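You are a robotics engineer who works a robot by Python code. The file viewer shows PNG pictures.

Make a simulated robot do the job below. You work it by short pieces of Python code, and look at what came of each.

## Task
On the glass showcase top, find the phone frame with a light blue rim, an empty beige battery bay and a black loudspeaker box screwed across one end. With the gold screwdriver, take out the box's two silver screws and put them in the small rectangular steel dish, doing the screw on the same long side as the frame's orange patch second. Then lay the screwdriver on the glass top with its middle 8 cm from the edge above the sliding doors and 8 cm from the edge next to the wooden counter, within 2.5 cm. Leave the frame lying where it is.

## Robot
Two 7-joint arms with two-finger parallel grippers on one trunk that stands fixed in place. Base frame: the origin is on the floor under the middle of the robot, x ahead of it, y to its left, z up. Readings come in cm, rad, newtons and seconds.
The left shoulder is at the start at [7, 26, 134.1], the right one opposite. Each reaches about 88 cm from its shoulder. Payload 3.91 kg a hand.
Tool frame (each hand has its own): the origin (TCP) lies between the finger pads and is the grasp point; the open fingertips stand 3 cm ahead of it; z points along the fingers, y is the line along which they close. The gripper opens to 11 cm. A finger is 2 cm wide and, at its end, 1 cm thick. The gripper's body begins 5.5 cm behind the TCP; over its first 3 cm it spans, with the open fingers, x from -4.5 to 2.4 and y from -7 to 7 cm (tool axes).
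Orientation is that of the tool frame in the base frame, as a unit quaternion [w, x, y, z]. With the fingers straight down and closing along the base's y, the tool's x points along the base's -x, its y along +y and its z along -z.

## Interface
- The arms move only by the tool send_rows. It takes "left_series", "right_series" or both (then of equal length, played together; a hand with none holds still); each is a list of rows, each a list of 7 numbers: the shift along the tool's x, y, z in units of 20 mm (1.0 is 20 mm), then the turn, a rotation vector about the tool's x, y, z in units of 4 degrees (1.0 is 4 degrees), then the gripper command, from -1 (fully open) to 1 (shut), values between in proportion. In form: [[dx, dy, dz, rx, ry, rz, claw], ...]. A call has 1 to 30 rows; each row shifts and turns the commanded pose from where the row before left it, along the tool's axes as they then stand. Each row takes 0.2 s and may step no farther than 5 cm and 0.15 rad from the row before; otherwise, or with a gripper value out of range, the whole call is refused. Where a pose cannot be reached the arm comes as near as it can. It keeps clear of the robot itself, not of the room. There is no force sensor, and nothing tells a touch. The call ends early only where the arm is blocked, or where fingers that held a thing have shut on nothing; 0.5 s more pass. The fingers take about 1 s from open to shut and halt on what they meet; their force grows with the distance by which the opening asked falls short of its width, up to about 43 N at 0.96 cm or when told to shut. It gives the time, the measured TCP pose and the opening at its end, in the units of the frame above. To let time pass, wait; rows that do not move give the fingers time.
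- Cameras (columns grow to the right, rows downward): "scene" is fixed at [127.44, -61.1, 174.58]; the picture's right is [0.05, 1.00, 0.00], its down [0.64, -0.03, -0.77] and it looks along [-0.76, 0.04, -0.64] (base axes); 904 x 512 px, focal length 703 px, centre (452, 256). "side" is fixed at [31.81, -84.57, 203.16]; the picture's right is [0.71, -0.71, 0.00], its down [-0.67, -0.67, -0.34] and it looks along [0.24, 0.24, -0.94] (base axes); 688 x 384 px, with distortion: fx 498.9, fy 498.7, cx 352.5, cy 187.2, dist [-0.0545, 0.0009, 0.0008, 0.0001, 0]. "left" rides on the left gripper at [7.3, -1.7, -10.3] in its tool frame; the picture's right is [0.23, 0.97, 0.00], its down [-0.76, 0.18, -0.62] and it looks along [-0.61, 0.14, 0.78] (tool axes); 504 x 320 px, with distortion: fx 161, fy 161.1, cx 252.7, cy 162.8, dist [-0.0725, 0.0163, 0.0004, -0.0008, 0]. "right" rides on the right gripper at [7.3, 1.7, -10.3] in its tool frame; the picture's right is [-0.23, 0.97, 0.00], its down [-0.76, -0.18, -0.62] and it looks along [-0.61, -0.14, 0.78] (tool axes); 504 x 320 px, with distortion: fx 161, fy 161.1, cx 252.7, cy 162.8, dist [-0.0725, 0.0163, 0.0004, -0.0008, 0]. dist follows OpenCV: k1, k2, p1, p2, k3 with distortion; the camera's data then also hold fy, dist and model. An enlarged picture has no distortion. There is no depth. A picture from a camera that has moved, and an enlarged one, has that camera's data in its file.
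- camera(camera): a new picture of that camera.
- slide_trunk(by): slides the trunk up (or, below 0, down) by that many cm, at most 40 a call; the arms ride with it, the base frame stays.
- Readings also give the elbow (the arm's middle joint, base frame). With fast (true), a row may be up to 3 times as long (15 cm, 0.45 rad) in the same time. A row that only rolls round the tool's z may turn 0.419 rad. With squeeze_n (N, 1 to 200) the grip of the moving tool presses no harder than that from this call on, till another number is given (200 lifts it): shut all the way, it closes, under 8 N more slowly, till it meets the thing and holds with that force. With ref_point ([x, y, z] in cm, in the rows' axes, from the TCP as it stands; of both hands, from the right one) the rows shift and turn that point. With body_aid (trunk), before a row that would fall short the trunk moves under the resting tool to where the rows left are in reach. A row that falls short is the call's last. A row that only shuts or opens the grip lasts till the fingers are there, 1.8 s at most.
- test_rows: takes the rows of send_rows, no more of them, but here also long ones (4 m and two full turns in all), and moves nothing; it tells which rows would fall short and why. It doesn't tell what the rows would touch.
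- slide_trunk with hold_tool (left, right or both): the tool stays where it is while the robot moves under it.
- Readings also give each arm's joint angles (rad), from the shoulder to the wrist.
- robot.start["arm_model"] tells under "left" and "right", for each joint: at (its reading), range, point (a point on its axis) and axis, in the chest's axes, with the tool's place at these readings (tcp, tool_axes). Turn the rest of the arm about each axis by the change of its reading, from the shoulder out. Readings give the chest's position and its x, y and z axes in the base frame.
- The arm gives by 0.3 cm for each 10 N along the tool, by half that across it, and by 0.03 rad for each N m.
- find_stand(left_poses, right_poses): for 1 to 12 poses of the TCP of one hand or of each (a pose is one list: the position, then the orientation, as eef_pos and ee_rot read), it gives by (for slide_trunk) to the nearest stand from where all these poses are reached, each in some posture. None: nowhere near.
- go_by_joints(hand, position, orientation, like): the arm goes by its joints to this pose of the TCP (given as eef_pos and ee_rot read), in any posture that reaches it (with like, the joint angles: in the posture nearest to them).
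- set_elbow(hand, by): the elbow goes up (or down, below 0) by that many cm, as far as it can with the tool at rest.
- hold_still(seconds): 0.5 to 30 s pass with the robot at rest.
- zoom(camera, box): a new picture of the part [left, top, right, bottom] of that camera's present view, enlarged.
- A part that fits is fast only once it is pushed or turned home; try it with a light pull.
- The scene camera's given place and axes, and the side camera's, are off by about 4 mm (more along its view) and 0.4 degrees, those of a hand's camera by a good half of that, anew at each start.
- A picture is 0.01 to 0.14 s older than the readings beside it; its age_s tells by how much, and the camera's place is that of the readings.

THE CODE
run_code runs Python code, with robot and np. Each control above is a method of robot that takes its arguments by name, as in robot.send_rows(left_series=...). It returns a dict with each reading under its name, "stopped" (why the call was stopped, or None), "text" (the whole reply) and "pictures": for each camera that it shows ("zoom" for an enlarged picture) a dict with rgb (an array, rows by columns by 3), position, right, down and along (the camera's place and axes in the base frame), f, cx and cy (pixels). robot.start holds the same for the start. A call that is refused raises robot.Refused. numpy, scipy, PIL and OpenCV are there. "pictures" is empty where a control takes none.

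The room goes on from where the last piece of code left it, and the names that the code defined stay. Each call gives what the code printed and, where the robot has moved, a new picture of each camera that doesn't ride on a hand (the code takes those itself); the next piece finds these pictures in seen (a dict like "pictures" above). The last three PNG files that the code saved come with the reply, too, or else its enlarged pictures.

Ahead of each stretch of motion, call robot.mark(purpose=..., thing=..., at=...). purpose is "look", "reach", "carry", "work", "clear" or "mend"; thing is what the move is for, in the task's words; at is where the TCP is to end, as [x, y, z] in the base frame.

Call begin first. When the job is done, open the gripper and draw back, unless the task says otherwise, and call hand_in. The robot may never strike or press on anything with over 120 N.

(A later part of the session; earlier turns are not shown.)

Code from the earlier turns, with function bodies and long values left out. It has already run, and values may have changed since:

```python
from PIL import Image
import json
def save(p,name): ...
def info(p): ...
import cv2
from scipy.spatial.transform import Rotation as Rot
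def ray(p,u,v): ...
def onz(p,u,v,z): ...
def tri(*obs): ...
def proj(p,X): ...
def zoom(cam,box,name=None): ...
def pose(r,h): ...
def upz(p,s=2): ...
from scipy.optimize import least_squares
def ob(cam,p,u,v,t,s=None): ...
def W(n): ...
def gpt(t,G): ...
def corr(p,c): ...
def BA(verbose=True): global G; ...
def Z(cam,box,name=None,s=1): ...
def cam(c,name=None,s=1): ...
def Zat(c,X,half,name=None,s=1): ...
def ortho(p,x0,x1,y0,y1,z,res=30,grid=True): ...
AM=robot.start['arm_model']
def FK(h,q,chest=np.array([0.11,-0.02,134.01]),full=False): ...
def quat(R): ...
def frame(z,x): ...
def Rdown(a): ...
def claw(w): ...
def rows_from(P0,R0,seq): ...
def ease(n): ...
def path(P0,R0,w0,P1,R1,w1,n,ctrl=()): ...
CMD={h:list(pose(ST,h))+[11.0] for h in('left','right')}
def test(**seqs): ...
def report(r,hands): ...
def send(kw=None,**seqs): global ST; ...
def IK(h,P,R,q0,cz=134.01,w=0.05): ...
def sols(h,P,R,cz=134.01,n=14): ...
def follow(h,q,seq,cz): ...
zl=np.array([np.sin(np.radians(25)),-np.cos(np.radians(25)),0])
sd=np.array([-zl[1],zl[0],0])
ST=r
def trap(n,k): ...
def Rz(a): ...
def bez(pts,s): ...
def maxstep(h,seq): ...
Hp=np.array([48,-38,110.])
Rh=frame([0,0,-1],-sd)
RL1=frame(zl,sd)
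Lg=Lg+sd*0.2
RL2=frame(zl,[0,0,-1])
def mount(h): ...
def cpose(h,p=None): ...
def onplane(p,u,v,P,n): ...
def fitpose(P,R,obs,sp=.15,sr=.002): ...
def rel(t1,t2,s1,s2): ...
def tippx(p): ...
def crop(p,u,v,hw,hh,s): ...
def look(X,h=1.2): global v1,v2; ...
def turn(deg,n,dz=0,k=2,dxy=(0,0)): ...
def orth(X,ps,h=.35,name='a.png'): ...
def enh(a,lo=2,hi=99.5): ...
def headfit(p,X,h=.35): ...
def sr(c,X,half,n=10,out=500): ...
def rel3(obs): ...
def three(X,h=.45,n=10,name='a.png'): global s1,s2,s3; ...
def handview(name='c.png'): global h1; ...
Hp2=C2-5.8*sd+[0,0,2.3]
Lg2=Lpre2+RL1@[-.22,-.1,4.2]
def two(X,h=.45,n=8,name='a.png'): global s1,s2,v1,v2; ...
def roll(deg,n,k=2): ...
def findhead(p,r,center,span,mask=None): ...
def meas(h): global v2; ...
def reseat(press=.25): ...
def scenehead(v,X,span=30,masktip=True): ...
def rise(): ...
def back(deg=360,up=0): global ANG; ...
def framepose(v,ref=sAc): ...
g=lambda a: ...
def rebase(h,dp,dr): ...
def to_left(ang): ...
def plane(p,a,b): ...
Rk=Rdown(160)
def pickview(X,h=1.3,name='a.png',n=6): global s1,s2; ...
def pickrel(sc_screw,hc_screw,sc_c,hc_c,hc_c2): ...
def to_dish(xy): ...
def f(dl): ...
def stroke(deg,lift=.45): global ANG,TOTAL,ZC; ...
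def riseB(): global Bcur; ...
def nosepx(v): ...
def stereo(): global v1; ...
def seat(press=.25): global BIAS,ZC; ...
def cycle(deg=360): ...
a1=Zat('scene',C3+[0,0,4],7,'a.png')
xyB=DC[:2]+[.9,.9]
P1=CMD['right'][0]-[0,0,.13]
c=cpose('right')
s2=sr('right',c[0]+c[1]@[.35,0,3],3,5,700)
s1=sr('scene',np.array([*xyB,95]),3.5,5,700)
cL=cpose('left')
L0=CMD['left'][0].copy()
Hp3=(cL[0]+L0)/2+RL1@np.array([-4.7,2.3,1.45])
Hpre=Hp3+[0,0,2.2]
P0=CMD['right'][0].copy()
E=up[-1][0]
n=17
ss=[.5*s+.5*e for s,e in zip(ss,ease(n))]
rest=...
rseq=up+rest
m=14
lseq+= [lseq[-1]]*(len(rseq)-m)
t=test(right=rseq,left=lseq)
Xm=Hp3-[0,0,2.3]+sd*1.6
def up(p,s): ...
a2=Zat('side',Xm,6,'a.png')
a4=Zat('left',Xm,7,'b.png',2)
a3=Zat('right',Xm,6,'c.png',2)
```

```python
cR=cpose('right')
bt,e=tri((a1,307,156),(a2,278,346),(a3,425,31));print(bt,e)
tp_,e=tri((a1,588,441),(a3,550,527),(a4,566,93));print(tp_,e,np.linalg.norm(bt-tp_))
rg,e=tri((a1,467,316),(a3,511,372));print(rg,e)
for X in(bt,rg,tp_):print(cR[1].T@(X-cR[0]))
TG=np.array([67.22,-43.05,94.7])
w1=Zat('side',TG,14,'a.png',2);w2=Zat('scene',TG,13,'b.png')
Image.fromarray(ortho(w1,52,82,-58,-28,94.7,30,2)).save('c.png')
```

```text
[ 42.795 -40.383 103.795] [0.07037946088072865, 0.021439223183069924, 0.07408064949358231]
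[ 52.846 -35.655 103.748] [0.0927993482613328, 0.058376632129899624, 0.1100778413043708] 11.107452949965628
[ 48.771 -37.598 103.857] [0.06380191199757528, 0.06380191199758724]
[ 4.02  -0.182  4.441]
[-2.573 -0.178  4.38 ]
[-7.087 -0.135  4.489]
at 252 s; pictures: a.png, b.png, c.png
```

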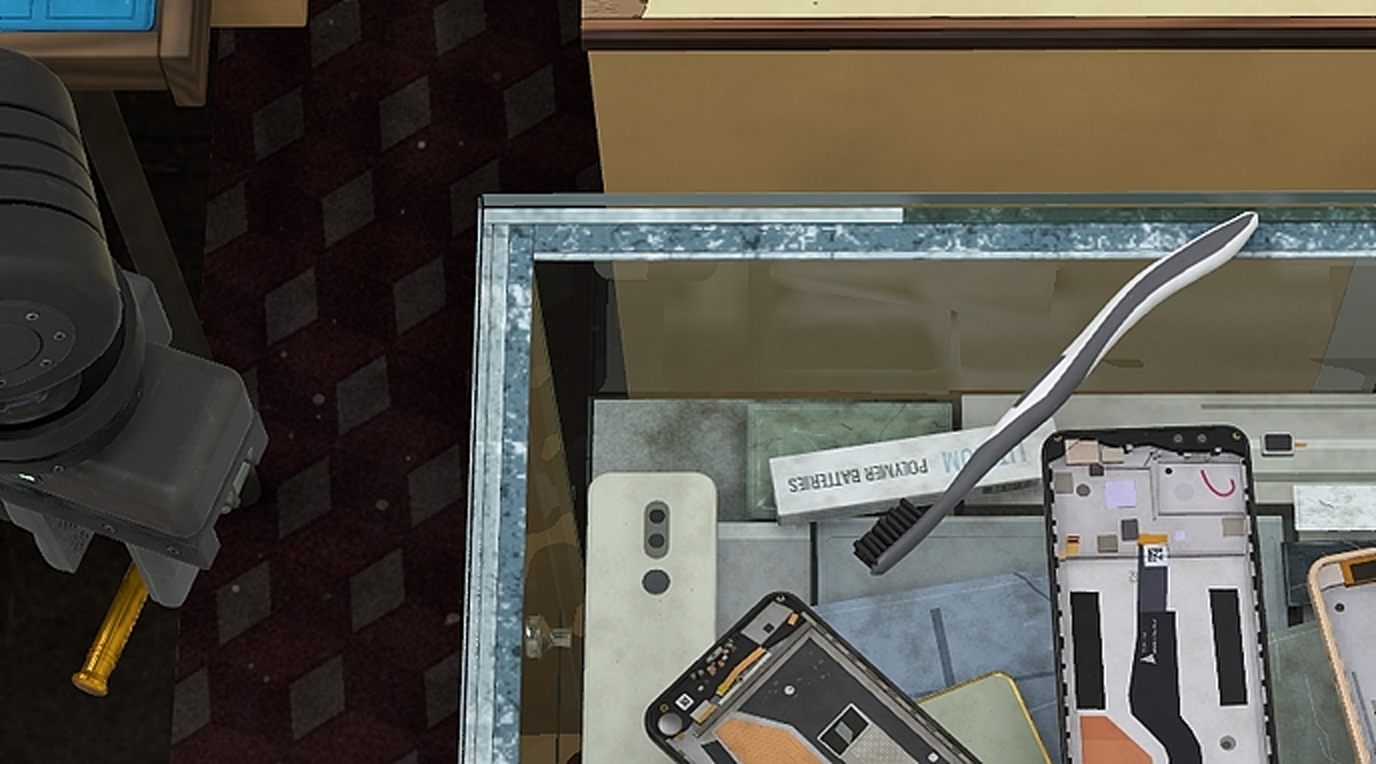

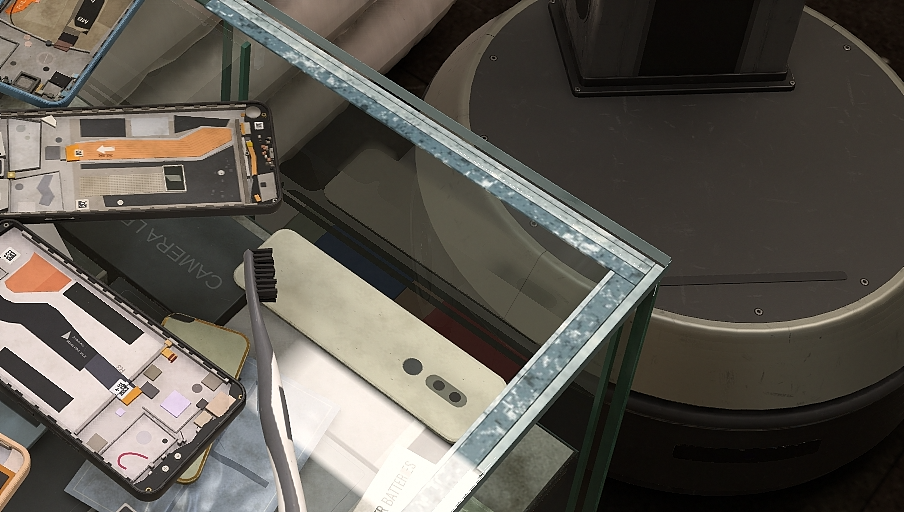

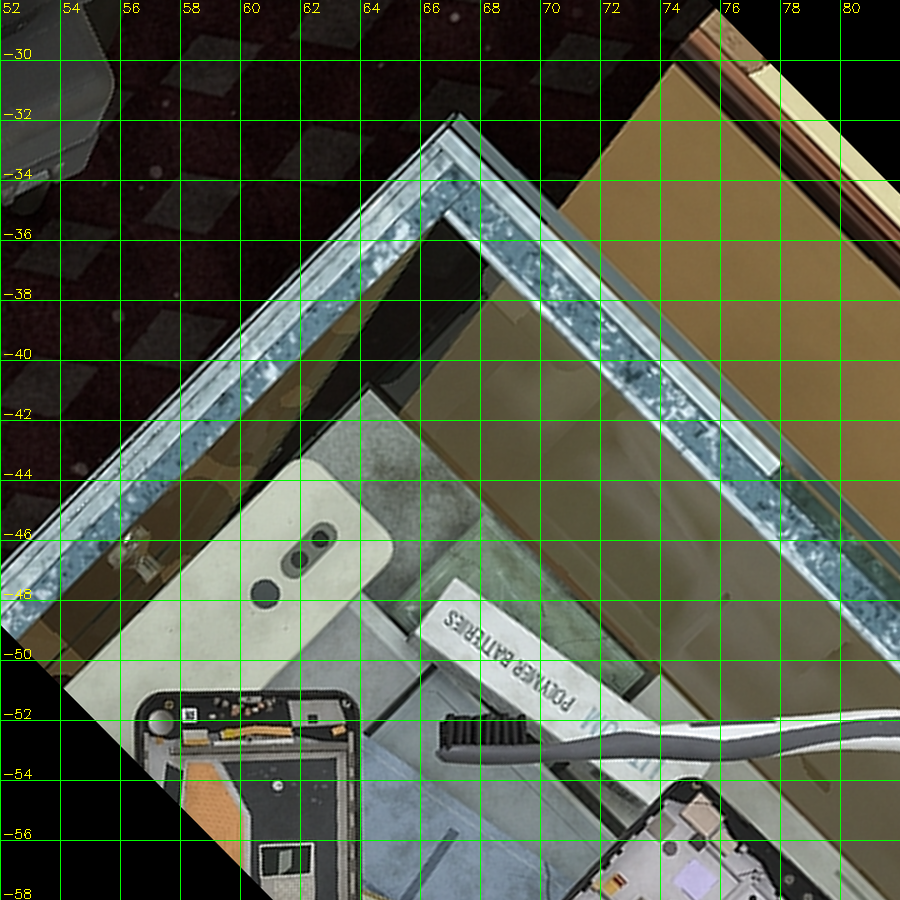

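```python
def intool(p,c,uv,z):
    o,d=ray(p,*uv);ol=c[1].T@(o-c[0]);dl=c[1].T@d;return ol+dl*(z-ol[2])/dl[2]
k1=intool(a3,cR,(398,258),2.9);k2=intool(a3,cR,(561,223),2.9);print(k1,k2)
b_=intool(a3,cR,(425,31),4.44);r_=intool(a3,cR,(511,372),4.4);print(b_,r_)
dy=(b_[1]*.4+r_[1]*.6)-(k1[1]+k2[1])/2;print(dy);assert abs(dy)<.4
P0=CMD['right'][0].copy();Hp3=P0+Rh@np.array([0,dy,4.42-2.25])
robot.mark(purpose='reach',thing='gold screwdriver',at=[float(x) for x in Hp3])
send(right=[(a,b,2.0) for a,b,c in path(P0,Rh,2.6,Hp3,Rh,2.0,5)])
a1=Zat('scene',Xm+[0,0,1],6,'a.png');a2=Zat('side',Xm,6,'b.png');a3=Zat('right',Xm,6,'c.png',2)
cR=cpose('right')
for X in(bt,rg,tp_):print(cR[1].T@(X-cR[0]))
```

```text
[ 1.028 -1.311  2.9  ] [1.033 1.441 2.9  ]
[ 3.991 -0.114  4.44 ] [-2.628 -0.129  4.4  ]
-0.18778386010848352
right P [ 46.36 -38.89 106.04] err [-0.036 -0.093 -0.128] rot err [ 0.002  0.    -0.001] w 2.03 q [-0.726, 2.396, 0.511, 2.026, -0.958, 0.358, 2.203]
t 253.6 stopped None chest [0.04, -0.02, 124.09]
[3.759 0.059 2.236]
[-2.835  0.063  2.168]
[-7.349  0.106  2.272]
at 254 s; pictures: scene, side, a.png, b.png, c.png
```

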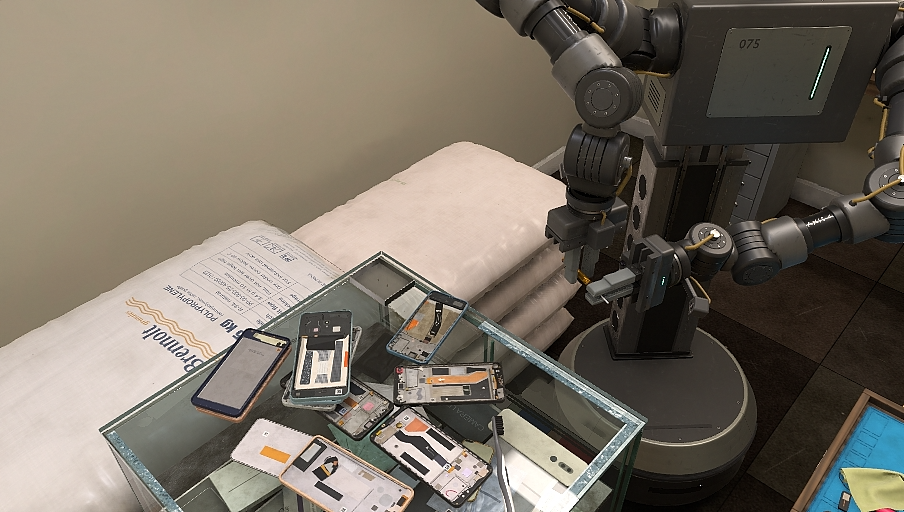

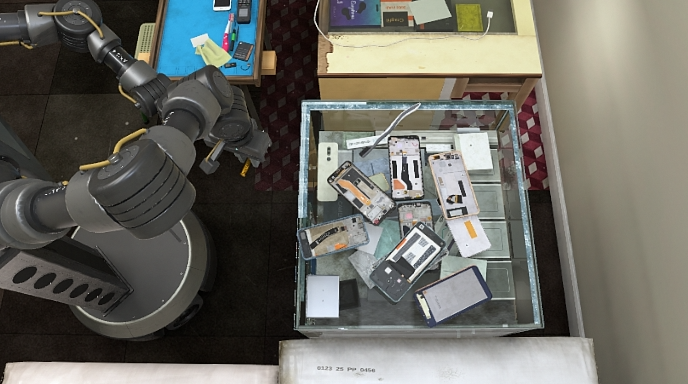

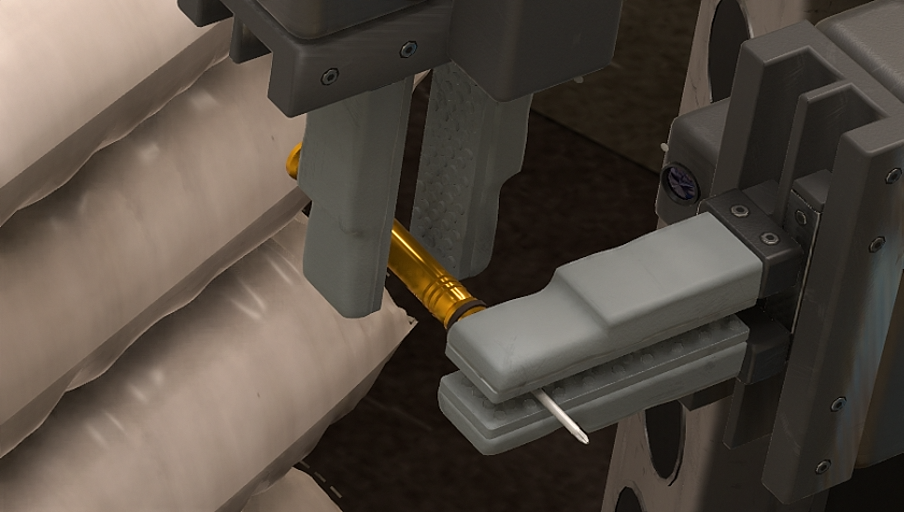

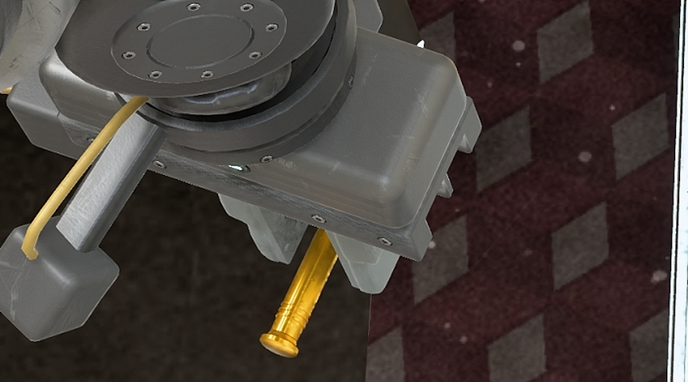

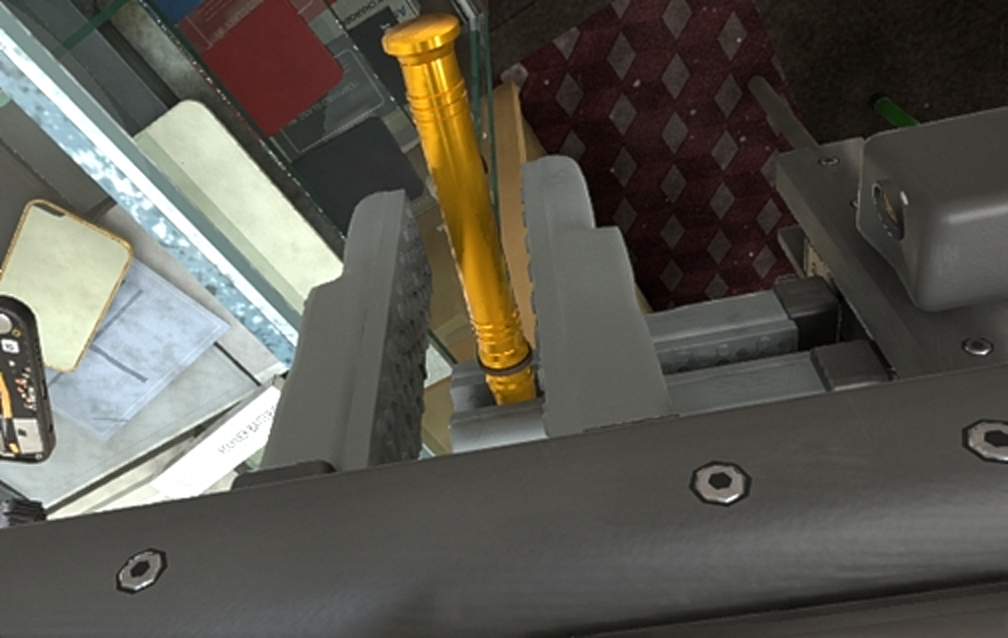

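```python
P0=CMD['right'][0].copy();Hp3=P0+Rh@np.array([0,.04,-.08])
send(right=[(Hp3,Rh,1.5),(Hp3,Rh,0),(Hp3,Rh,0)]);print(ST['left_grip_width'])
a1=Zat('scene',Xm+[0,0,1],6,'a.png');a3=Zat('right',Xm,6,'c.png',2)
cR=cpose('right')
for X in(bt,rg,tp_):print(cR[1].T@(X-cR[0]))
```

```text
right P [ 46.33 -38.7  106.36] err [-0.049  0.061  0.112] rot err [ 0.002  0.002 -0.001] w 0.8 q [-0.724, 2.398, 0.511, 2.023, -0.958, 0.363, 2.203]
t 255.3 stopped None chest [0.02, -0.01, 124.09]
0.63
[3.861 0.16  2.366]
[-2.732  0.173  2.279]
[-7.246  0.222  2.37 ]
at 255 s; pictures: scene, side, a.png, c.png
```

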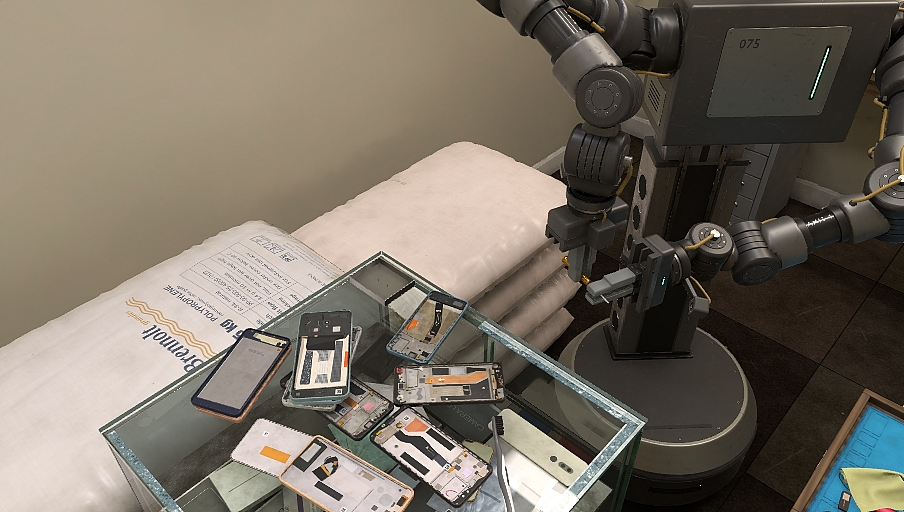

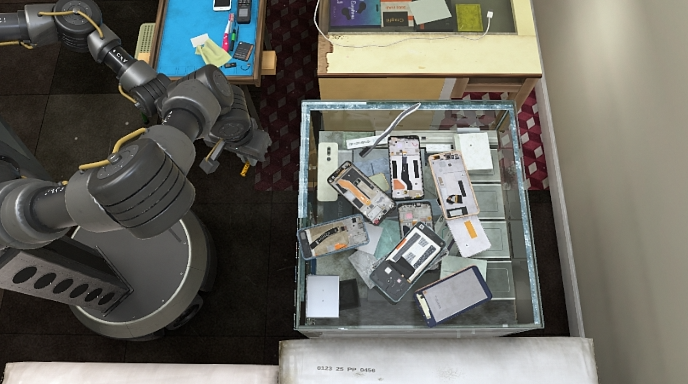

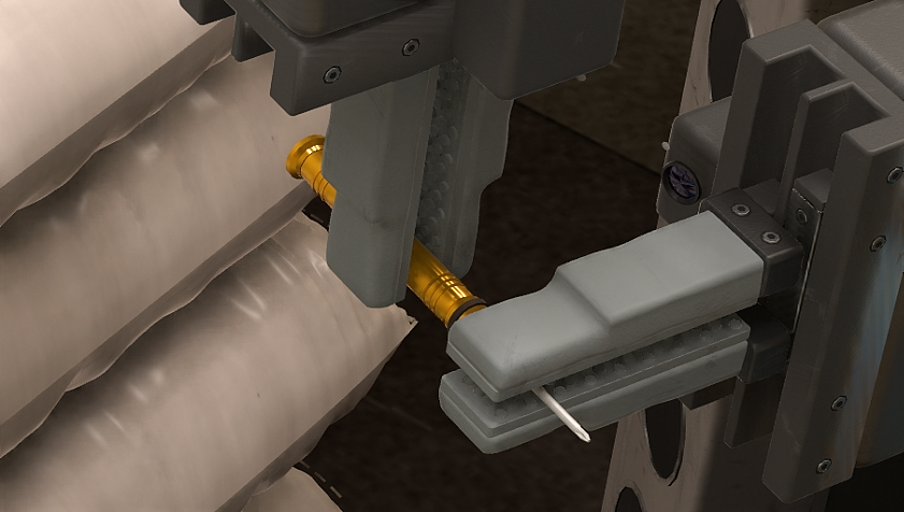

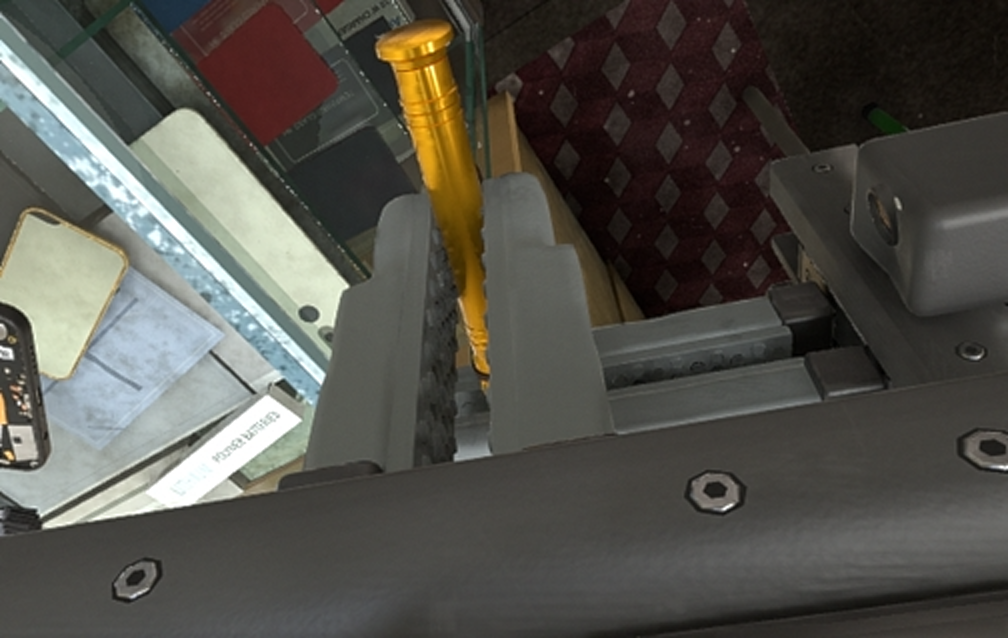

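```python
L0=CMD['left'][0].copy();Lend=L0-zl*15+[0,0,1]
robot.mark(purpose='clear',thing='gold screwdriver',at=[float(x) for x in Lend])
lseq=[(L0,RL1,2.6)]+path(L0,RL1,2.6,Lend,RL1,2.6,8,[L0-zl*7])
t=test(left=lseq);print(t,maxstep('left',lseq));assert 'every row' in t
send(left=lseq);print(ST['right_grip_width']);assert .7<ST['right_grip_width']<.9
P0=CMD['right'][0].copy()
Play=np.array([67.22,-43.05,94.72+3.02])+Rh[:,0]*1.5;Ph=Play+[0,0,.8]
seq=[(bez([P0,P0+(Ph-P0)*[.5,.5,0],Ph+[0,0,5],Ph],s),Rh,0) for s in ease(15)]
t=test(right=seq);print(t,maxstep('right',seq));assert 'every row' in t
robot.mark(purpose='carry',thing='gold screwdriver',at=[float(x) for x in Play])
send(right=seq)
Xm=np.array([67.2,-43.05,96.1])
a1=Zat('scene',Xm,5,'a.png');a2=Zat('side',Xm,7,'b.png');a3=Zat('right',Xm,6,'c.png',2);cR=cpose('right');print(cR[0])
```

```text
every row is in reach (np.float64(2.660563520557252), np.float64(0.0))
left P [ 43.42 -21.97 105.07] err [-0.219 -0.231  0.22 ] rot err [-0.002  0.004 -0.002] w 2.62 q [1.255, 0.014, -2.009, 1.859, 0.679, -0.632, -0.536]
t 258.1 stopped None chest [0.03, -0.06, 124.05]
0.8
right hand would fall short: row 10, 11, 12, 14 (row 10: joint 1, 2 at its end (1 is at the shoulder); short by 1.9 cm and 0.0 rad; another posture of the arm reaches the last pose; with body_aid the robot looks for a place from which the rows are in reach) (np.float64(2.4507751506786586), np.float64(0.0))
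Traceback (most recent call last):
  File "code122", line 9, in <module>
    t=test(right=seq);print(t,maxstep('right',seq));assert 'every row' in t
                                                           ^^^^^^^^^^^^^^^^
AssertionError
at 258 s; pictures: scene, side
```

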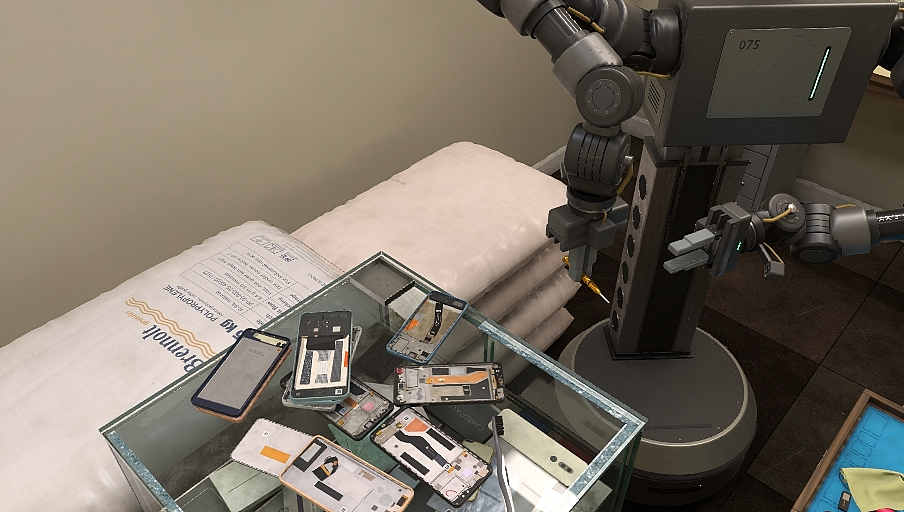

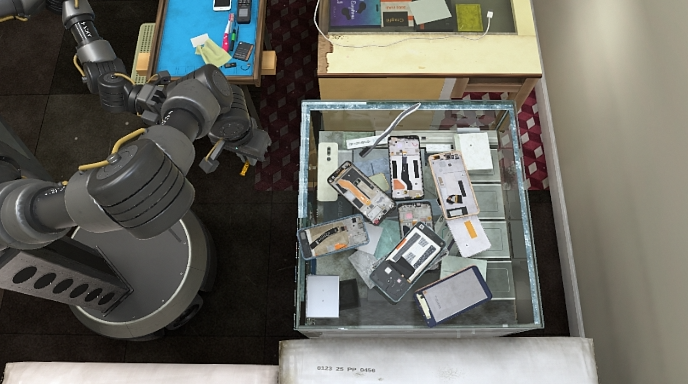

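```python
print(json.dumps(robot.start['arm_model']['right'],default=lambda o:np.array(o).tolist())[:1800])
print(ST['text'])
def carry(ang,lean=0,n=15,dz=0):
    R=Rdown(ang);R=R@Rot.from_rotvec([np.radians(lean),0,0]).as_matrix()
    Pl=np.array([67.22,-43.05,94.72+.67+dz])-R@[-1.5,0,2.35];Ph=Pl+[0,0,.8];rv=Rot.from_matrix(Rh.T@R).as_rotvec()
    return [(bez([P0,P0+(Ph-P0)*[.5,.5,0],Ph+[0,0,5],Ph],s),Rh@Rot.from_rotvec(rv*s).as_matrix(),0) for s in ease(n)],Pl,R
for ang in(160,180,205,225):
    seq,Pl,R=carry(ang);print(ang,test(right=seq+[(Pl,R,0),(Pl+[0,0,3],R,2),(Pl+[-2,0,6],R,2)]))
```

```text
{"at": [0.29653, 2.07973, -0.79116, 1.57324, -1.11492, 0.48381, 1.41162], "range": [[-1.15192, 2.96706], [-0.40143, 2.56563], [-2.56563, 2.56563], [0.03491, 2.51327], [-1.46608, 1.46608], [-2.00713, 2.00713], [-3.00197, 3.00197]], "point": [[6.98, -18.73, 0.01], [6.98, -25.97, 0.02], [5.37, -35.88, 5.31], [4.24, -60.08, 16.46], [23.63, -70.79, 8.86], [23.06, -74.35, 2.0], [23.06, -74.35, -3.5]], "axis": [[0.0, -1.0, 0.0004], [-0.9563, -0.0001, -0.2923], [-0.1424, -0.8731, 0.4662], [0.5007, 0.3428, 0.7949], [-0.1403, -0.874, 0.4653], [0.9874, -0.1584, 0.0002], [0.0002, -0.0002, -1.0]], "slides": [false, false, false, false, false, false, false], "tcp": [23.06, -74.35, -17.0], "tool_axes": [[-1.0, -0.0001, -0.0002], [-0.0001, 1.0, -0.0002], [0.0002, -0.0002, -1.0]]}
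time: 258.1
left_eef_pos: [43.42, -21.97, 105.07]
left_ee_rot: [0.691, 0.69, 0.154, 0.151]
left_grip_width: 2.62
left_joint angles: [1.255, 0.014, -2.009, 1.859, 0.679, -0.632, -0.536]
left_elbow: [42.49, 23.55, 110.8]
right_eef_pos: [46.37, -38.86, 106.4]
right_ee_rot: [0.0, -0.216, 0.976, 0.001]
right_grip_width: 0.8
right_joint angles: [-0.719, 2.398, 0.513, 2.025, -0.96, 0.367, 2.204]
right_elbow: [28.06, -50.71, 144.09]
left joints allow a turn about the tool's z of: [2.793, -4.189]
trunk travel left (down, up): [-75.0, 19.0]
chest position: [0.03, -0.06, 124.05]
chest axes: [[1.0, 0.0, -0.0002], [0.0, 1.0, 0.0004], [0.0002, -0.0004, 1.0]]
160 right hand would fall short: row 9, 10, 11, 12, 13, 16 (row 9: joint 1, 2 at its end (1 is at the shoulder); short by 0.5 cm and 0.017 rad; another posture of the arm reaches the last pose; with body_aid the robot looks for a place from which the rows are in reach)
180 right hand would fall short: row 10, 11, 12, 13, 16 (row 10: joint 1, 2 at its end (1 is at the shoulder); short by 1.9 cm and 0.035 rad; another posture of the arm reaches the last pose; with body_aid the robot looks for a place from which the rows are in reach)
205 right hand would fall short: row 10, 11, 12, 14 (row 10: joint 1, 2 at its end (1 is at the shoulder); short by 1.9 cm and 0.0 rad; another posture of the arm reaches the last pose; with body_aid the robot looks for a place from which the rows are in reach)
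225 right hand would fall short: row 9, 10, 11, 12, 14 (row 9: joint 1, 2 at its end (1 is at the shoulder); short by 0.6 cm and 0.0 rad; another posture of the arm reaches the last pose; with body_aid the robot looks for a place from which the rows are in reach)
at 258 s; pictures: scene, side
```

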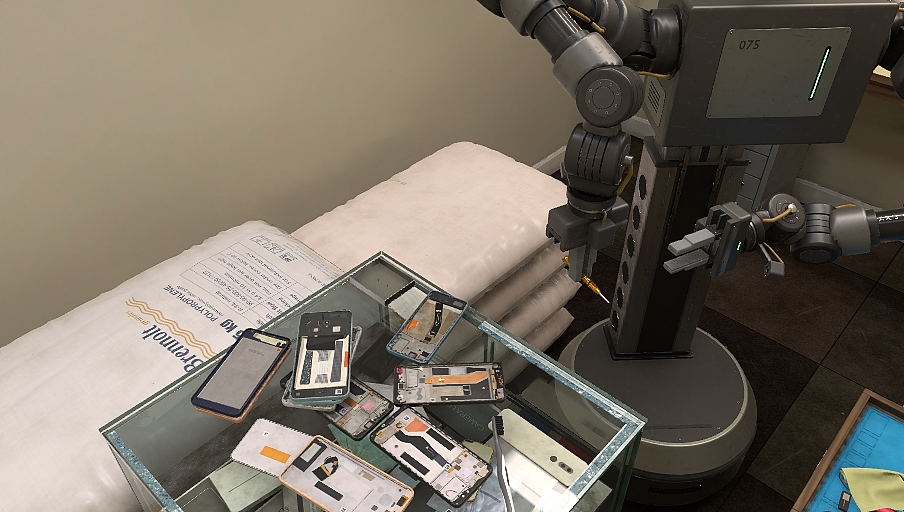

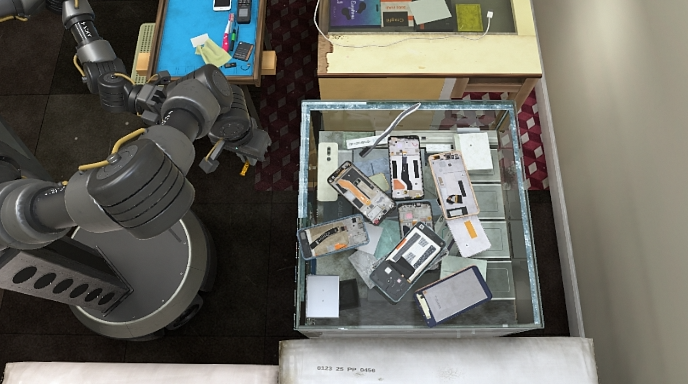

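```python
q0=np.array(ST['right_joint angles']);lo,hi=np.array(AM['right']['range']).T
def best(P,R,cz,q):
    ch=np.array([0.03,-0.03,cz])
    def f(q):
        p,r=FK('right',q,ch);m=np.minimum(q-lo,hi-q);return np.concatenate([p-P,30*Rot.from_matrix(r@R.T).as_rotvec(),.1*np.exp(-m/.12)])
    s=least_squares(f,np.clip(q,lo+1e-3,hi-1e-3),bounds=(lo,hi),max_nfev=200);q=s.x
    return q,np.linalg.norm(s.fun[:6]),np.minimum(q-lo,hi-q).min(),FK('right',q,ch,True)[2][3]
for cz in(114,119,124,129,134,140):
    for ang,lean in((205,0),(180,0)):
        seq,Pl,R=carry(ang,lean)
        for dz in(0,5):
            q,e,m,el=best(Pl+[0,0,dz],R,cz,q0);print(cz,ang,lean,dz,q.round(2),round(e,2),round(m,2),el.round(0))
```

```text
114 205 0 0 [-1.15  2.57  0.89  1.03 -1.31  0.51  1.55] 2.59 0.0 [ 38. -45. 126.]
114 205 0 5 [-1.12  2.57  1.01  0.96 -1.47  0.47  1.45] 3.17 0.0 [ 38. -44. 127.]
114 180 0 0 [-1.15  2.57  0.91  1.05 -1.32  0.5   2.  ] 2.53 0.0 [ 38. -45. 126.]
114 180 0 5 [-1.12  2.57  1.02  0.98 -1.47  0.46  1.91] 3.1 0.0 [ 38. -44. 127.]
119 205 0 0 [-1.15  2.57  0.71  1.14 -1.06  0.55  1.71] 2.81 0.0 [ 38. -45. 130.]
119 205 0 5 [-1.15  2.57  0.89  1.03 -1.31  0.51  1.55] 2.59 0.0 [ 38. -45. 131.]
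119 180 0 0 [-1.15  2.57  0.72  1.16 -1.07  0.54  2.16] 2.77 0.0 [ 38. -45. 130.]
119 180 0 5 [-1.15  2.57  0.91  1.05 -1.32  0.5   2.  ] 2.53 0.0 [ 38. -45. 131.]
124 205 0 0 [-1.15  2.57  0.54  1.25 -0.82  0.54  1.86] 3.87 0.0 [ 38. -45. 135.]
124 205 0 5 [-1.15  2.57  0.71  1.14 -1.06  0.55  1.71] 2.81 0.0 [ 38. -45. 135.]
124 180 0 0 [-1.15  2.57  0.56  1.26 -0.83  0.52  2.31] 3.84 0.0 [ 38. -45. 135.]
124 180 0 5 [-1.15  2.57  0.72  1.16 -1.07  0.54  2.16] 2.77 0.0 [ 38. -45. 135.]
129 205 0 0 [-1.15  2.57  0.41  1.34 -0.61  0.48  1.98] 5.81 0.0 [ 38. -46. 140.]
129 205 0 5 [-1.15  2.57  0.54  1.25 -0.82  0.54  1.86] 3.87 0.0 [ 38. -45. 140.]
129 180 0 0 [-1.15  2.57  0.42  1.35 -0.62  0.47  2.42] 5.78 0.0 [ 38. -46. 140.]
129 180 0 5 [-1.15  2.57  0.56  1.26 -0.83  0.52  2.31] 3.84 0.0 [ 38. -45. 140.]
134 205 0 0 [-1.15  2.57  0.31  1.42 -0.46  0.4   2.05] 8.51 0.0 [ 38. -46. 144.]
134 205 0 5 [-1.15  2.57  0.41  1.34 -0.61  0.48  1.98] 5.81 0.0 [ 38. -46. 145.]
134 180 0 0 [-1.15  2.57  0.32  1.43 -0.47  0.39  2.49] 8.48 0.0 [ 38. -46. 144.]
134 180 0 5 [-1.15  2.57  0.42  1.35 -0.62  0.47  2.42] 5.78 0.0 [ 38. -46. 145.]
140 205 0 0 [-1.15  2.57  0.22  1.5  -0.34  0.31  2.1 ] 12.49 0.0 [ 38. -46. 150.]
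140 205 0 5 [-1.15  2.57  0.29  1.44 -0.44  0.39  2.06] 9.13 0.0 [ 38. -46. 150.]
140 180 0 0 [-1.15  2.57  0.23  1.51 -0.35  0.31  2.54] 12.47 0.0 [ 38. -46. 150.]
140 180 0 5 [-1.15  2.57  0.3   1.45 -0.45  0.38  2.5 ] 9.1 0.0 [ 38. -46. 150.]
at 258 s; pictures: none, as the robot has not moved
```

```python
def fixq(P,R,cz,q,i,val):
    ch=np.array([0.03,-0.03,cz])
    def f(q):
        p,r=FK('right',q,ch);return np.concatenate([p-P,30*Rot.from_matrix(r@R.T).as_rotvec(),[30*(q[i]-val)]])
    s=least_squares(f,np.clip(q,lo+1e-3,hi-1e-3),bounds=(lo,hi),max_nfev=100);q=s.x
    return q,np.linalg.norm(s.fun),np.minimum(q-lo,hi-q).min(),FK('right',q,ch,True)[2][3]
q=q0.copy();print('here')
for v in np.arange(-.7,2.9,.25):
    q,e,m,el=fixq(P0,Rh,124.05,q,0,v);print(q.round(2),round(e,2),round(m,2),el.round(0))
seq,Pl,R=carry(205);rng=np.random.default_rng(0)
for cz in(124.05,134):
    print('target',cz);S_=[]
    for i in range(25):
        q,e,m,el=best(Pl,R,cz,rng.uniform(lo,hi))
        if e<.1 and not any(np.abs(q-s).max()<.15 for s in S_):S_.append(q);print(q.round(2),round(e,2),round(m,2),el.round(0))
```

```text
here
[-0.7   2.43  0.45  2.03 -0.89  0.37  2.22] 0.0 0.13 [ 28. -50. 145.]
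[-0.53  2.57  0.14  2.1  -0.58  0.39  2.26] 3.68 0.0 [ 26. -46. 150.]
[-0.39  2.57  0.03  2.19 -0.51  0.38  2.25] 8.62 0.0 [ 22. -47. 152.]
[-0.21  2.42 -0.    2.27 -0.63  0.36  2.18] 13.38 0.15 [ 16. -51. 151.]
[ 0.34  1.48 -0.07  2.3  -1.47  0.08  1.91] 15.88 0.0 [ 11. -64. 122.]
[ 0.61  1.4  -0.38  2.25 -1.47  0.02  1.9 ] 15.12 0.0 [ 14. -63. 120.]
[ 0.88  1.34 -0.68  2.19 -1.47 -0.01  1.92] 13.99 0.0 [ 17. -62. 119.]
[ 1.14  1.27 -0.97  2.13 -1.47 -0.01  1.95] 12.51 0.0 [ 20. -61. 120.]
[ 1.41  1.2  -1.27  2.07 -1.47  0.01  2.  ] 10.54 0.0 [ 24. -60. 122.]
[ 1.66  1.1  -1.56  2.02 -1.47  0.08  2.07] 7.83 0.0 [ 27. -58. 126.]
[ 1.87  1.   -1.79  1.99 -1.47  0.16  2.11] 4.25 0.0 [ 29. -56. 130.]
[ 2.05  0.95 -1.96  1.98 -1.47  0.25  2.13] 0.05 0.0 [ 29. -55. 134.]
[ 2.3   0.85 -2.38  2.01 -1.17  0.32  2.17] 0.0 0.18 [ 28. -53. 140.]
[ 2.46  0.81 -2.57  2.08 -1.04  0.35  2.21] 3.55 0.0 [ 26. -52. 144.]
[ 2.59  0.89 -2.57  2.17 -1.09  0.36  2.22] 8.89 0.0 [ 22. -54. 144.]
target 124.05
[ 1.76  0.47 -2.3   0.79 -1.21  0.57  1.5 ] 0.0 0.26 [ 42. -41. 129.]
[ 1.7   0.11  2.08  0.7   1.32  0.48 -2.85] 0.0 0.15 [ 44. -33. 127.]
[1.86 0.14 2.54 0.99 0.77 0.75 2.97] 0.0 0.03 [ 43. -33. 132.]
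target 134
[ 1.53  0.42 -2.22  0.59 -1.13  0.51  1.44] 0.0 0.34 [ 42. -39. 131.]
[ 1.01  0.32  0.32  0.58 -1.14 -1.69  0.26] 0.0 0.32 [ 39. -39. 118.]
[ 1.04  0.18 -0.02  0.58  1.14 -1.69 -1.72] 0.0 0.32 [ 41. -33. 118.]
at 258 s; pictures: none, as the robot has not moved
```

```python
ch=np.array([0.03,-0.03,124.05])
def poseat(ang,pitch,lean,dz=0,off=(0,0)):
    R=Rdown(ang)@Rot.from_rotvec([np.radians(lean),np.radians(pitch),0]).as_matrix()
    return np.array([67.22+off[0],-43.05+off[1],95.39+dz])-R@[-1.68,0,2.35],R
for cz in(124,119):
    for ang in(205,225,245,265,285):
        print(cz,ang,[(pt,*[round(float(v),2) for v in best(*poseat(ang,pt,0),cz,q0)[1:3]]) for pt in(0,-5,-10,-15,-20)])
for dz in(6,10):
    Pe,Re=poseat(205,0,0,dz)
    qe,e,m,el=best(Pe,Re,124.05,np.array([1.76,.47,-2.3,.79,-1.21,.57,1.5]));print(dz,Pe,qe.round(2),e,m)
    for s in np.linspace(0,1,7):
        p,r,pts=FK('right',q0+(qe-q0)*s,ch,True);print('   ',p.round(0),r[:,2].round(2),pts[3].round(0))
```

```text
124 205 [(0, 3.74, 0.0), (-5, 2.11, 0.0), (-10, 0.6, 0.0), (-15, 0.0, 0.01), (-20, 0.0, 0.04)]
124 225 [(0, 3.93, 0.0), (-5, 2.51, 0.0), (-10, 1.23, 0.0), (-15, 0.18, 0.0), (-20, 0.0, 0.0)]
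124 245 [(0, 4.25, 0.0), (-5, 3.23, 0.0), (-10, 2.35, 0.0), (-15, 1.71, 0.0), (-20, 1.49, 0.0)]
124 265 [(0, 4.65, 0.0), (-5, 4.16, 0.0), (-10, 3.79, 0.0), (-15, 3.6, 0.0), (-20, 3.72, 0.0)]
124 285 [(0, 5.08, 0.0), (-5, 5.18, 0.0), (-10, 5.36, 0.0), (-15, 5.65, 0.0), (-20, 6.07, 0.0)]
119 205 [(0, 2.68, 0.0), (-5, 0.89, 0.0), (-10, 0.0, 0.02), (-15, 0.0, 0.08), (-20, 0.0, 0.11)]
119 225 [(0, 2.89, 0.0), (-5, 1.34, 0.0), (-10, 0.01, 0.0), (-15, 0.0, 0.05), (-20, 0.0, 0.08)]
119 245 [(0, 3.22, 0.0), (-5, 2.11, 0.0), (-10, 1.06, 0.0), (-15, 0.07, 0.0), (-20, 0.0, 0.02)]
119 265 [(0, 3.62, 0.0), (-5, 3.11, 0.0), (-10, 2.63, 0.0), (-15, 2.18, 0.0), (-20, 1.81, 0.0)]
119 285 [(0, 4.06, 0.0), (-5, 4.18, 0.0), (-10, 4.35, 0.0), (-15, 4.51, 0.0), (-20, 4.63, 0.0)]
6 [ 65.697 -43.76  103.74 ] [ 1.88  0.45 -2.37  0.81 -1.27  0.65  1.48] 0.0002940893218112538 0.196024465856524
    [ 46. -39. 106.] [-0.  0. -1.] [ 28. -50. 144.]
    [ 42. -57. 108.] [ 0.12  0.08 -0.99] [ 15. -59. 141.]
    [ 36. -63.  98.] [ 0.17  0.3  -0.94] [  9. -63. 130.]
    [ 38. -56.  87.] [ 0.12  0.54 -0.83] [ 13. -63. 118.]
    [ 45. -46.  82.] [-0.04  0.62 -0.79] [ 24. -58. 114.]
    [ 55. -42.  86.] [-0.15  0.43 -0.89] [ 36. -50. 119.]
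    [ 66. -44. 104.] [ 0.  0. -1.] [ 41. -41. 133.]
10 [ 65.697 -43.76  107.74 ] [ 1.94  0.42 -2.43  0.76 -1.32  0.73  1.43] 0.0010031975840894356 0.1387615272881617
    [ 46. -39. 106.] [-0.  0. -1.] [ 28. -50. 144.]
    [ 42. -57. 108.] [ 0.11  0.09 -0.99] [ 15. -59. 141.]
    [ 36. -62.  98.] [ 0.16  0.33 -0.93] [  9. -64. 129.]
    [ 37. -56.  87.] [ 0.1   0.58 -0.81] [ 13. -63. 118.]
    [ 45. -46.  83.] [-0.07  0.64 -0.76] [ 25. -58. 114.]
    [ 55. -41.  89.] [-0.18  0.44 -0.88] [ 37. -50. 121.]
    [ 66. -44. 108.] [ 0.  0. -1.] [ 41. -39. 135.]
at 258 s; pictures: none, as the robot has not moved
```

```python
for cz in(119,117,115,113,111):
    for ang in(180,195,205):
        print(cz,ang,[(pt,*[round(float(v),2) for v in best(*poseat(ang,pt,0,.8),cz,q0)[1:3]]) for pt in(-7,-9,-11,-13)])
```

```text
119 180 [(-7, 0.08, 0.0), (-9, 0.0, 0.01), (-11, 0.0, 0.03), (-13, 0.0, 0.05)]
119 195 [(-7, 0.01, 0.0), (-9, 0.0, 0.02), (-11, 0.0, 0.04), (-13, 0.0, 0.06)]
119 205 [(-7, 0.07, 0.0), (-9, 0.0, 0.01), (-11, 0.0, 0.04), (-13, 0.0, 0.06)]
117 180 [(-7, 0.01, 0.0), (-9, 0.0, 0.02), (-11, 0.0, 0.04), (-13, 0.0, 0.06)]
117 195 [(-7, 0.01, 0.0), (-9, 0.0, 0.02), (-11, 0.0, 0.05), (-13, 0.0, 0.07)]
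117 205 [(-7, 0.01, 0.0), (-9, 0.0, 0.02), (-11, 0.0, 0.05), (-13, 0.0, 0.07)]
115 180 [(-7, 0.01, 0.0), (-9, 0.0, 0.02), (-11, 0.0, 0.05), (-13, 0.0, 0.07)]
115 195 [(-7, 0.01, 0.0), (-9, 0.0, 0.03), (-11, 0.0, 0.05), (-13, 0.0, 0.08)]
115 205 [(-7, 0.01, 0.0), (-9, 0.0, 0.02), (-11, 0.0, 0.05), (-13, 0.0, 0.08)]
113 180 [(-7, 0.01, 0.0), (-9, 0.0, 0.02), (-11, 0.0, 0.05), (-13, 0.0, 0.07)]
113 195 [(-7, 0.01, 0.0), (-9, 0.0, 0.03), (-11, 0.0, 0.06), (-13, 0.0, 0.08)]
113 205 [(-7, 0.02, 0.0), (-9, 0.0, 0.02), (-11, 0.0, 0.05), (-13, 0.0, 0.08)]
111 180 [(-7, 0.04, 0.0), (-9, 0.0, 0.01), (-11, 0.0, 0.05), (-13, 0.0, 0.07)]
111 195 [(-7, 0.05, 0.0), (-9, 0.0, 0.02), (-11, 0.0, 0.05), (-13, 0.0, 0.08)]
111 205 [(-7, 0.22, 0.0), (-9, 0.0, 0.01), (-11, 0.0, 0.04), (-13, 0.0, 0.08)]
at 258 s; pictures: none, as the robot has not moved
```

```python
p1=cam('scene');p2=cam('side')
print('bench corner',tri((p1,867,390),(p2,262,79)))
q=np.array(ST['left_joint angles']);print(np.array(FK('left',q,ch-[0,0,7],True)[2]).round(0))
Z('side',[0,0,320,180],'a.png');Z('scene',[560,150,904,512],'b.png');
```

```text
bench corner (array([ 66.626, -10.677,  95.897]), [8.845804250252561, 8.845804250252565])
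[[  7.  19. 117.]
 [  7.  26. 117.]
 [ 18.  26. 114.]
 [ 43.  24. 104.]
 [ 36.   3.  96.]
 [ 35.  -5.  98.]
 [ 38. -10.  98.]]
at 258 s; pictures: a.png, b.png
```

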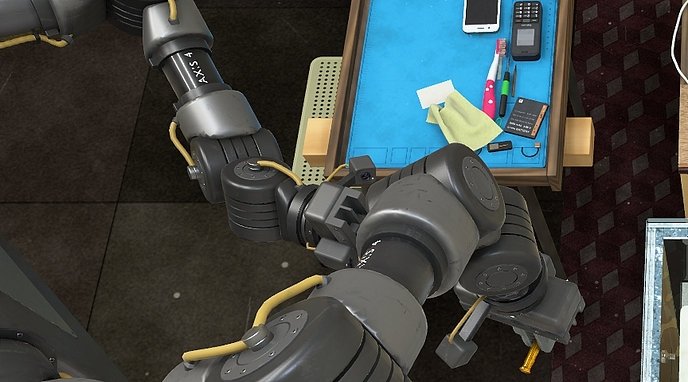

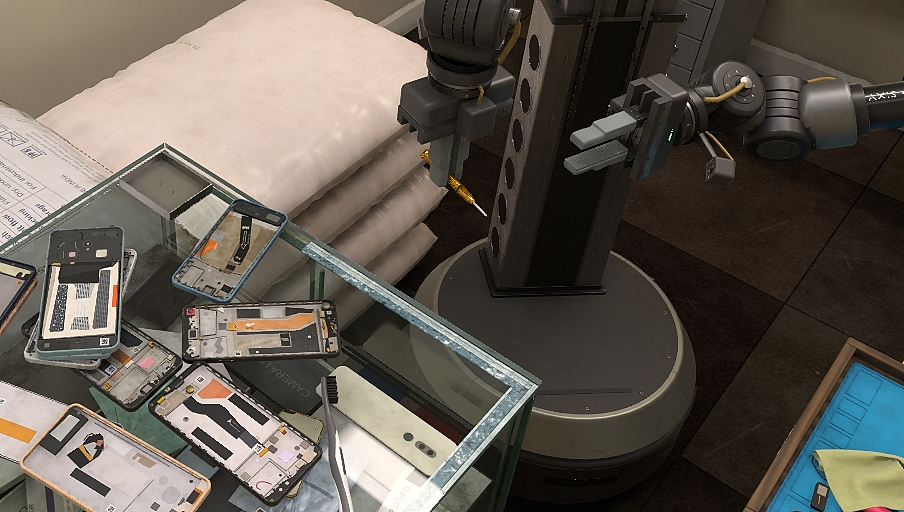

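```python
print('bench corner',tri((p1,867,390),(p2,148,79)))
Play,Rlay=poseat(195,-10,0,.6)
robot.mark(purpose='carry',thing='gold screwdriver',at=[float(x) for x in Play])
cz0=ST['chest position'][2]
ST=robot.slide_trunk(by=-7);print(ST['text'])
for h in('left','right'):
    CMD[h][0]=CMD[h][0]+[0,0,ST['chest position'][2]-cz0]
report(ST,('left','right'))
P0=CMD['right'][0].copy()
def carry2(ang,pt,hov=.7,n=14):
    dz=3.8*np.sin(np.radians(-pt))-.05
    Pl,R=poseat(ang,pt,0,0);Pl=Pl+[0,0,(94.72+.6+dz)-(Pl+R@[0,0,2.35])[2]];Ph=Pl+[0,0,hov];rv=Rot.from_matrix(Rh.T@R).as_rotvec()
    return [(bez([P0,P0+(Ph-P0)*[.4,.4,0]+[0,0,2],Ph+[-2,0,1.6],Ph],s),Rh@Rot.from_rotvec(rv*min(1,s*1.15)).as_matrix(),0) for s in ease(n)],Pl,R
for pt in(-6,-8,-10,-12):
    seq,Pl,R=carry2(195,pt);print(pt,Pl,test(right=seq+[(Pl,R,0),(Pl-[0,0,.5],R,0),(Pl+[-.4,0,2],R,2),(Pl+[-3,0,5],R,2)]))
```

```text
bench corner (array([46.309, 17.826, 73.312]), [0.15245118987652367, 0.15245118987652354])
time: 259.5
left_eef_pos: [43.48, -21.79, 98.06]
left_ee_rot: [0.691, 0.689, 0.155, 0.152]
left_grip_width: 2.62
left_joint angles: [1.257, 0.014, -2.014, 1.857, 0.684, -0.632, -0.532]
left_elbow: [42.56, 23.45, 103.82]
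right_eef_pos: [46.28, -38.72, 99.39]
right_ee_rot: [0.0, -0.216, 0.976, 0.001]
right_grip_width: 0.8
right_joint angles: [-0.724, 2.391, 0.524, 2.025, -0.972, 0.363, 2.201]
right_elbow: [28.07, -50.87, 136.88]
trunk travel left (down, up): [-68.0, 26.0]
chest position: [0.02, 0.02, 117.05]
chest axes: [[1.0, 0.0, 0.0002], [0.0, 1.0, -0.0001], [-0.0002, 0.0001, 1.0]]
left P [ 43.48 -21.79  98.06] err [-0.159 -0.051  0.21 ] rot err [-0.004  0.004  0.001] w 2.62 q [1.257, 0.014, -2.014, 1.857, 0.684, -0.632, -0.532]
right P [ 46.28 -38.72  99.39] err [-0.099  0.041  0.142] rot err [ 0.002  0.    -0.001] w 0.8 q [-0.724, 2.391, 0.524, 2.025, -0.972, 0.363, 2.201]
t 259.5 stopped None chest [0.02, 0.02, 117.05]
-6 [ 65.369 -43.546  98.004] every row is in reach
-8 [ 65.297 -43.565  98.126] every row is in reach
-10 [ 65.228 -43.584  98.244] every row is in reach
-12 [ 65.161 -43.602  98.359] every row is in reach
at 260 s; pictures: scene, side
```

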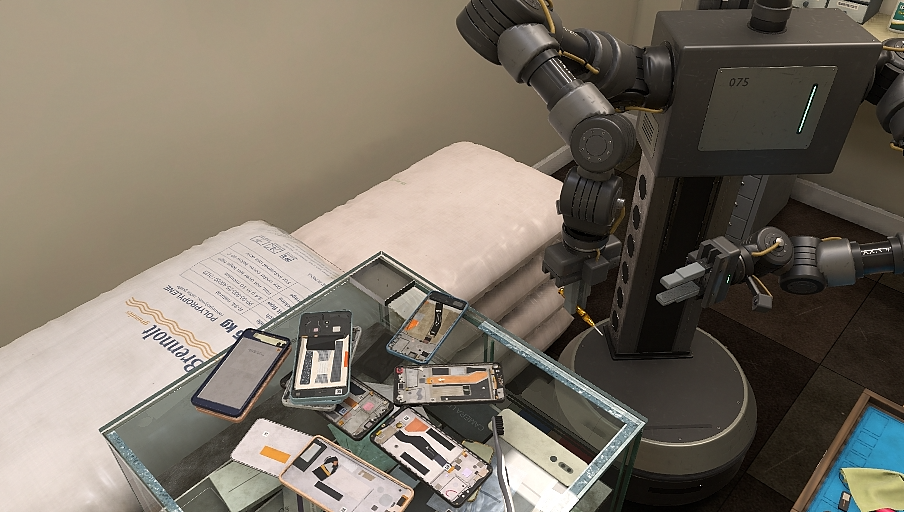

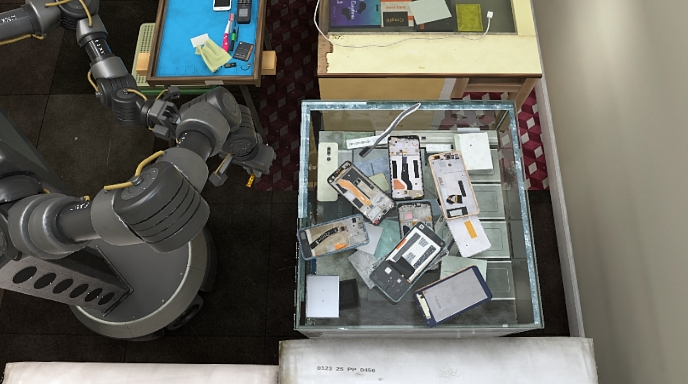

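```python
seq,Play,Rlay=carry2(195,-7.5)
print([(round(float((lambda c:(c[0]-c[1]-98.96)/1.414)(a+b@[-7.3,0,2.35])),1),round(float((a+b@[3.8,0,2.35])[2]-.6),1)) for a,b,c in seq],maxstep('right',seq))
t=test(right=seq);assert 'every row' in t,t
robot.mark(purpose='carry',thing='gold screwdriver',at=[float(x) for x in Play])
send(right=seq)
Xm=np.array([67.2,-43.05,96.5])
a1=Zat('scene',Xm,5.5,'a.png');a2=Zat('side',Xm,7,'b.png');a3=Zat('right',Xm,7,'c.png',2);cR=cpose('right');print(cR[0])
```

```text
[(-6.8, 96.4), (-5.8, 96.6), (-4.3, 96.9), (-2.5, 97.1), (-0.5, 97.2), (1.7, 97.2), (3.9, 97.1), (5.8, 96.9), (7.5, 96.6), (8.9, 96.3), (9.9, 96.0), (10.4, 95.7), (10.7, 95.5), (10.8, 95.4)] (np.float64(2.3351550283276694), np.float64(0.02537007646893175))
right P [ 65.13 -43.61  98.96] err [-0.185 -0.05   0.164] rot err [-0.002  0.003  0.005] w 0.8 q [-1.101, 2.564, 0.7, 1.147, -1.026, 0.559, 1.904]
t 262.6 stopped None chest [0.07, -0.02, 117.1]
[ 65.173 -43.631  98.688]
at 263 s; pictures: scene, side, a.png, b.png, c.png
```

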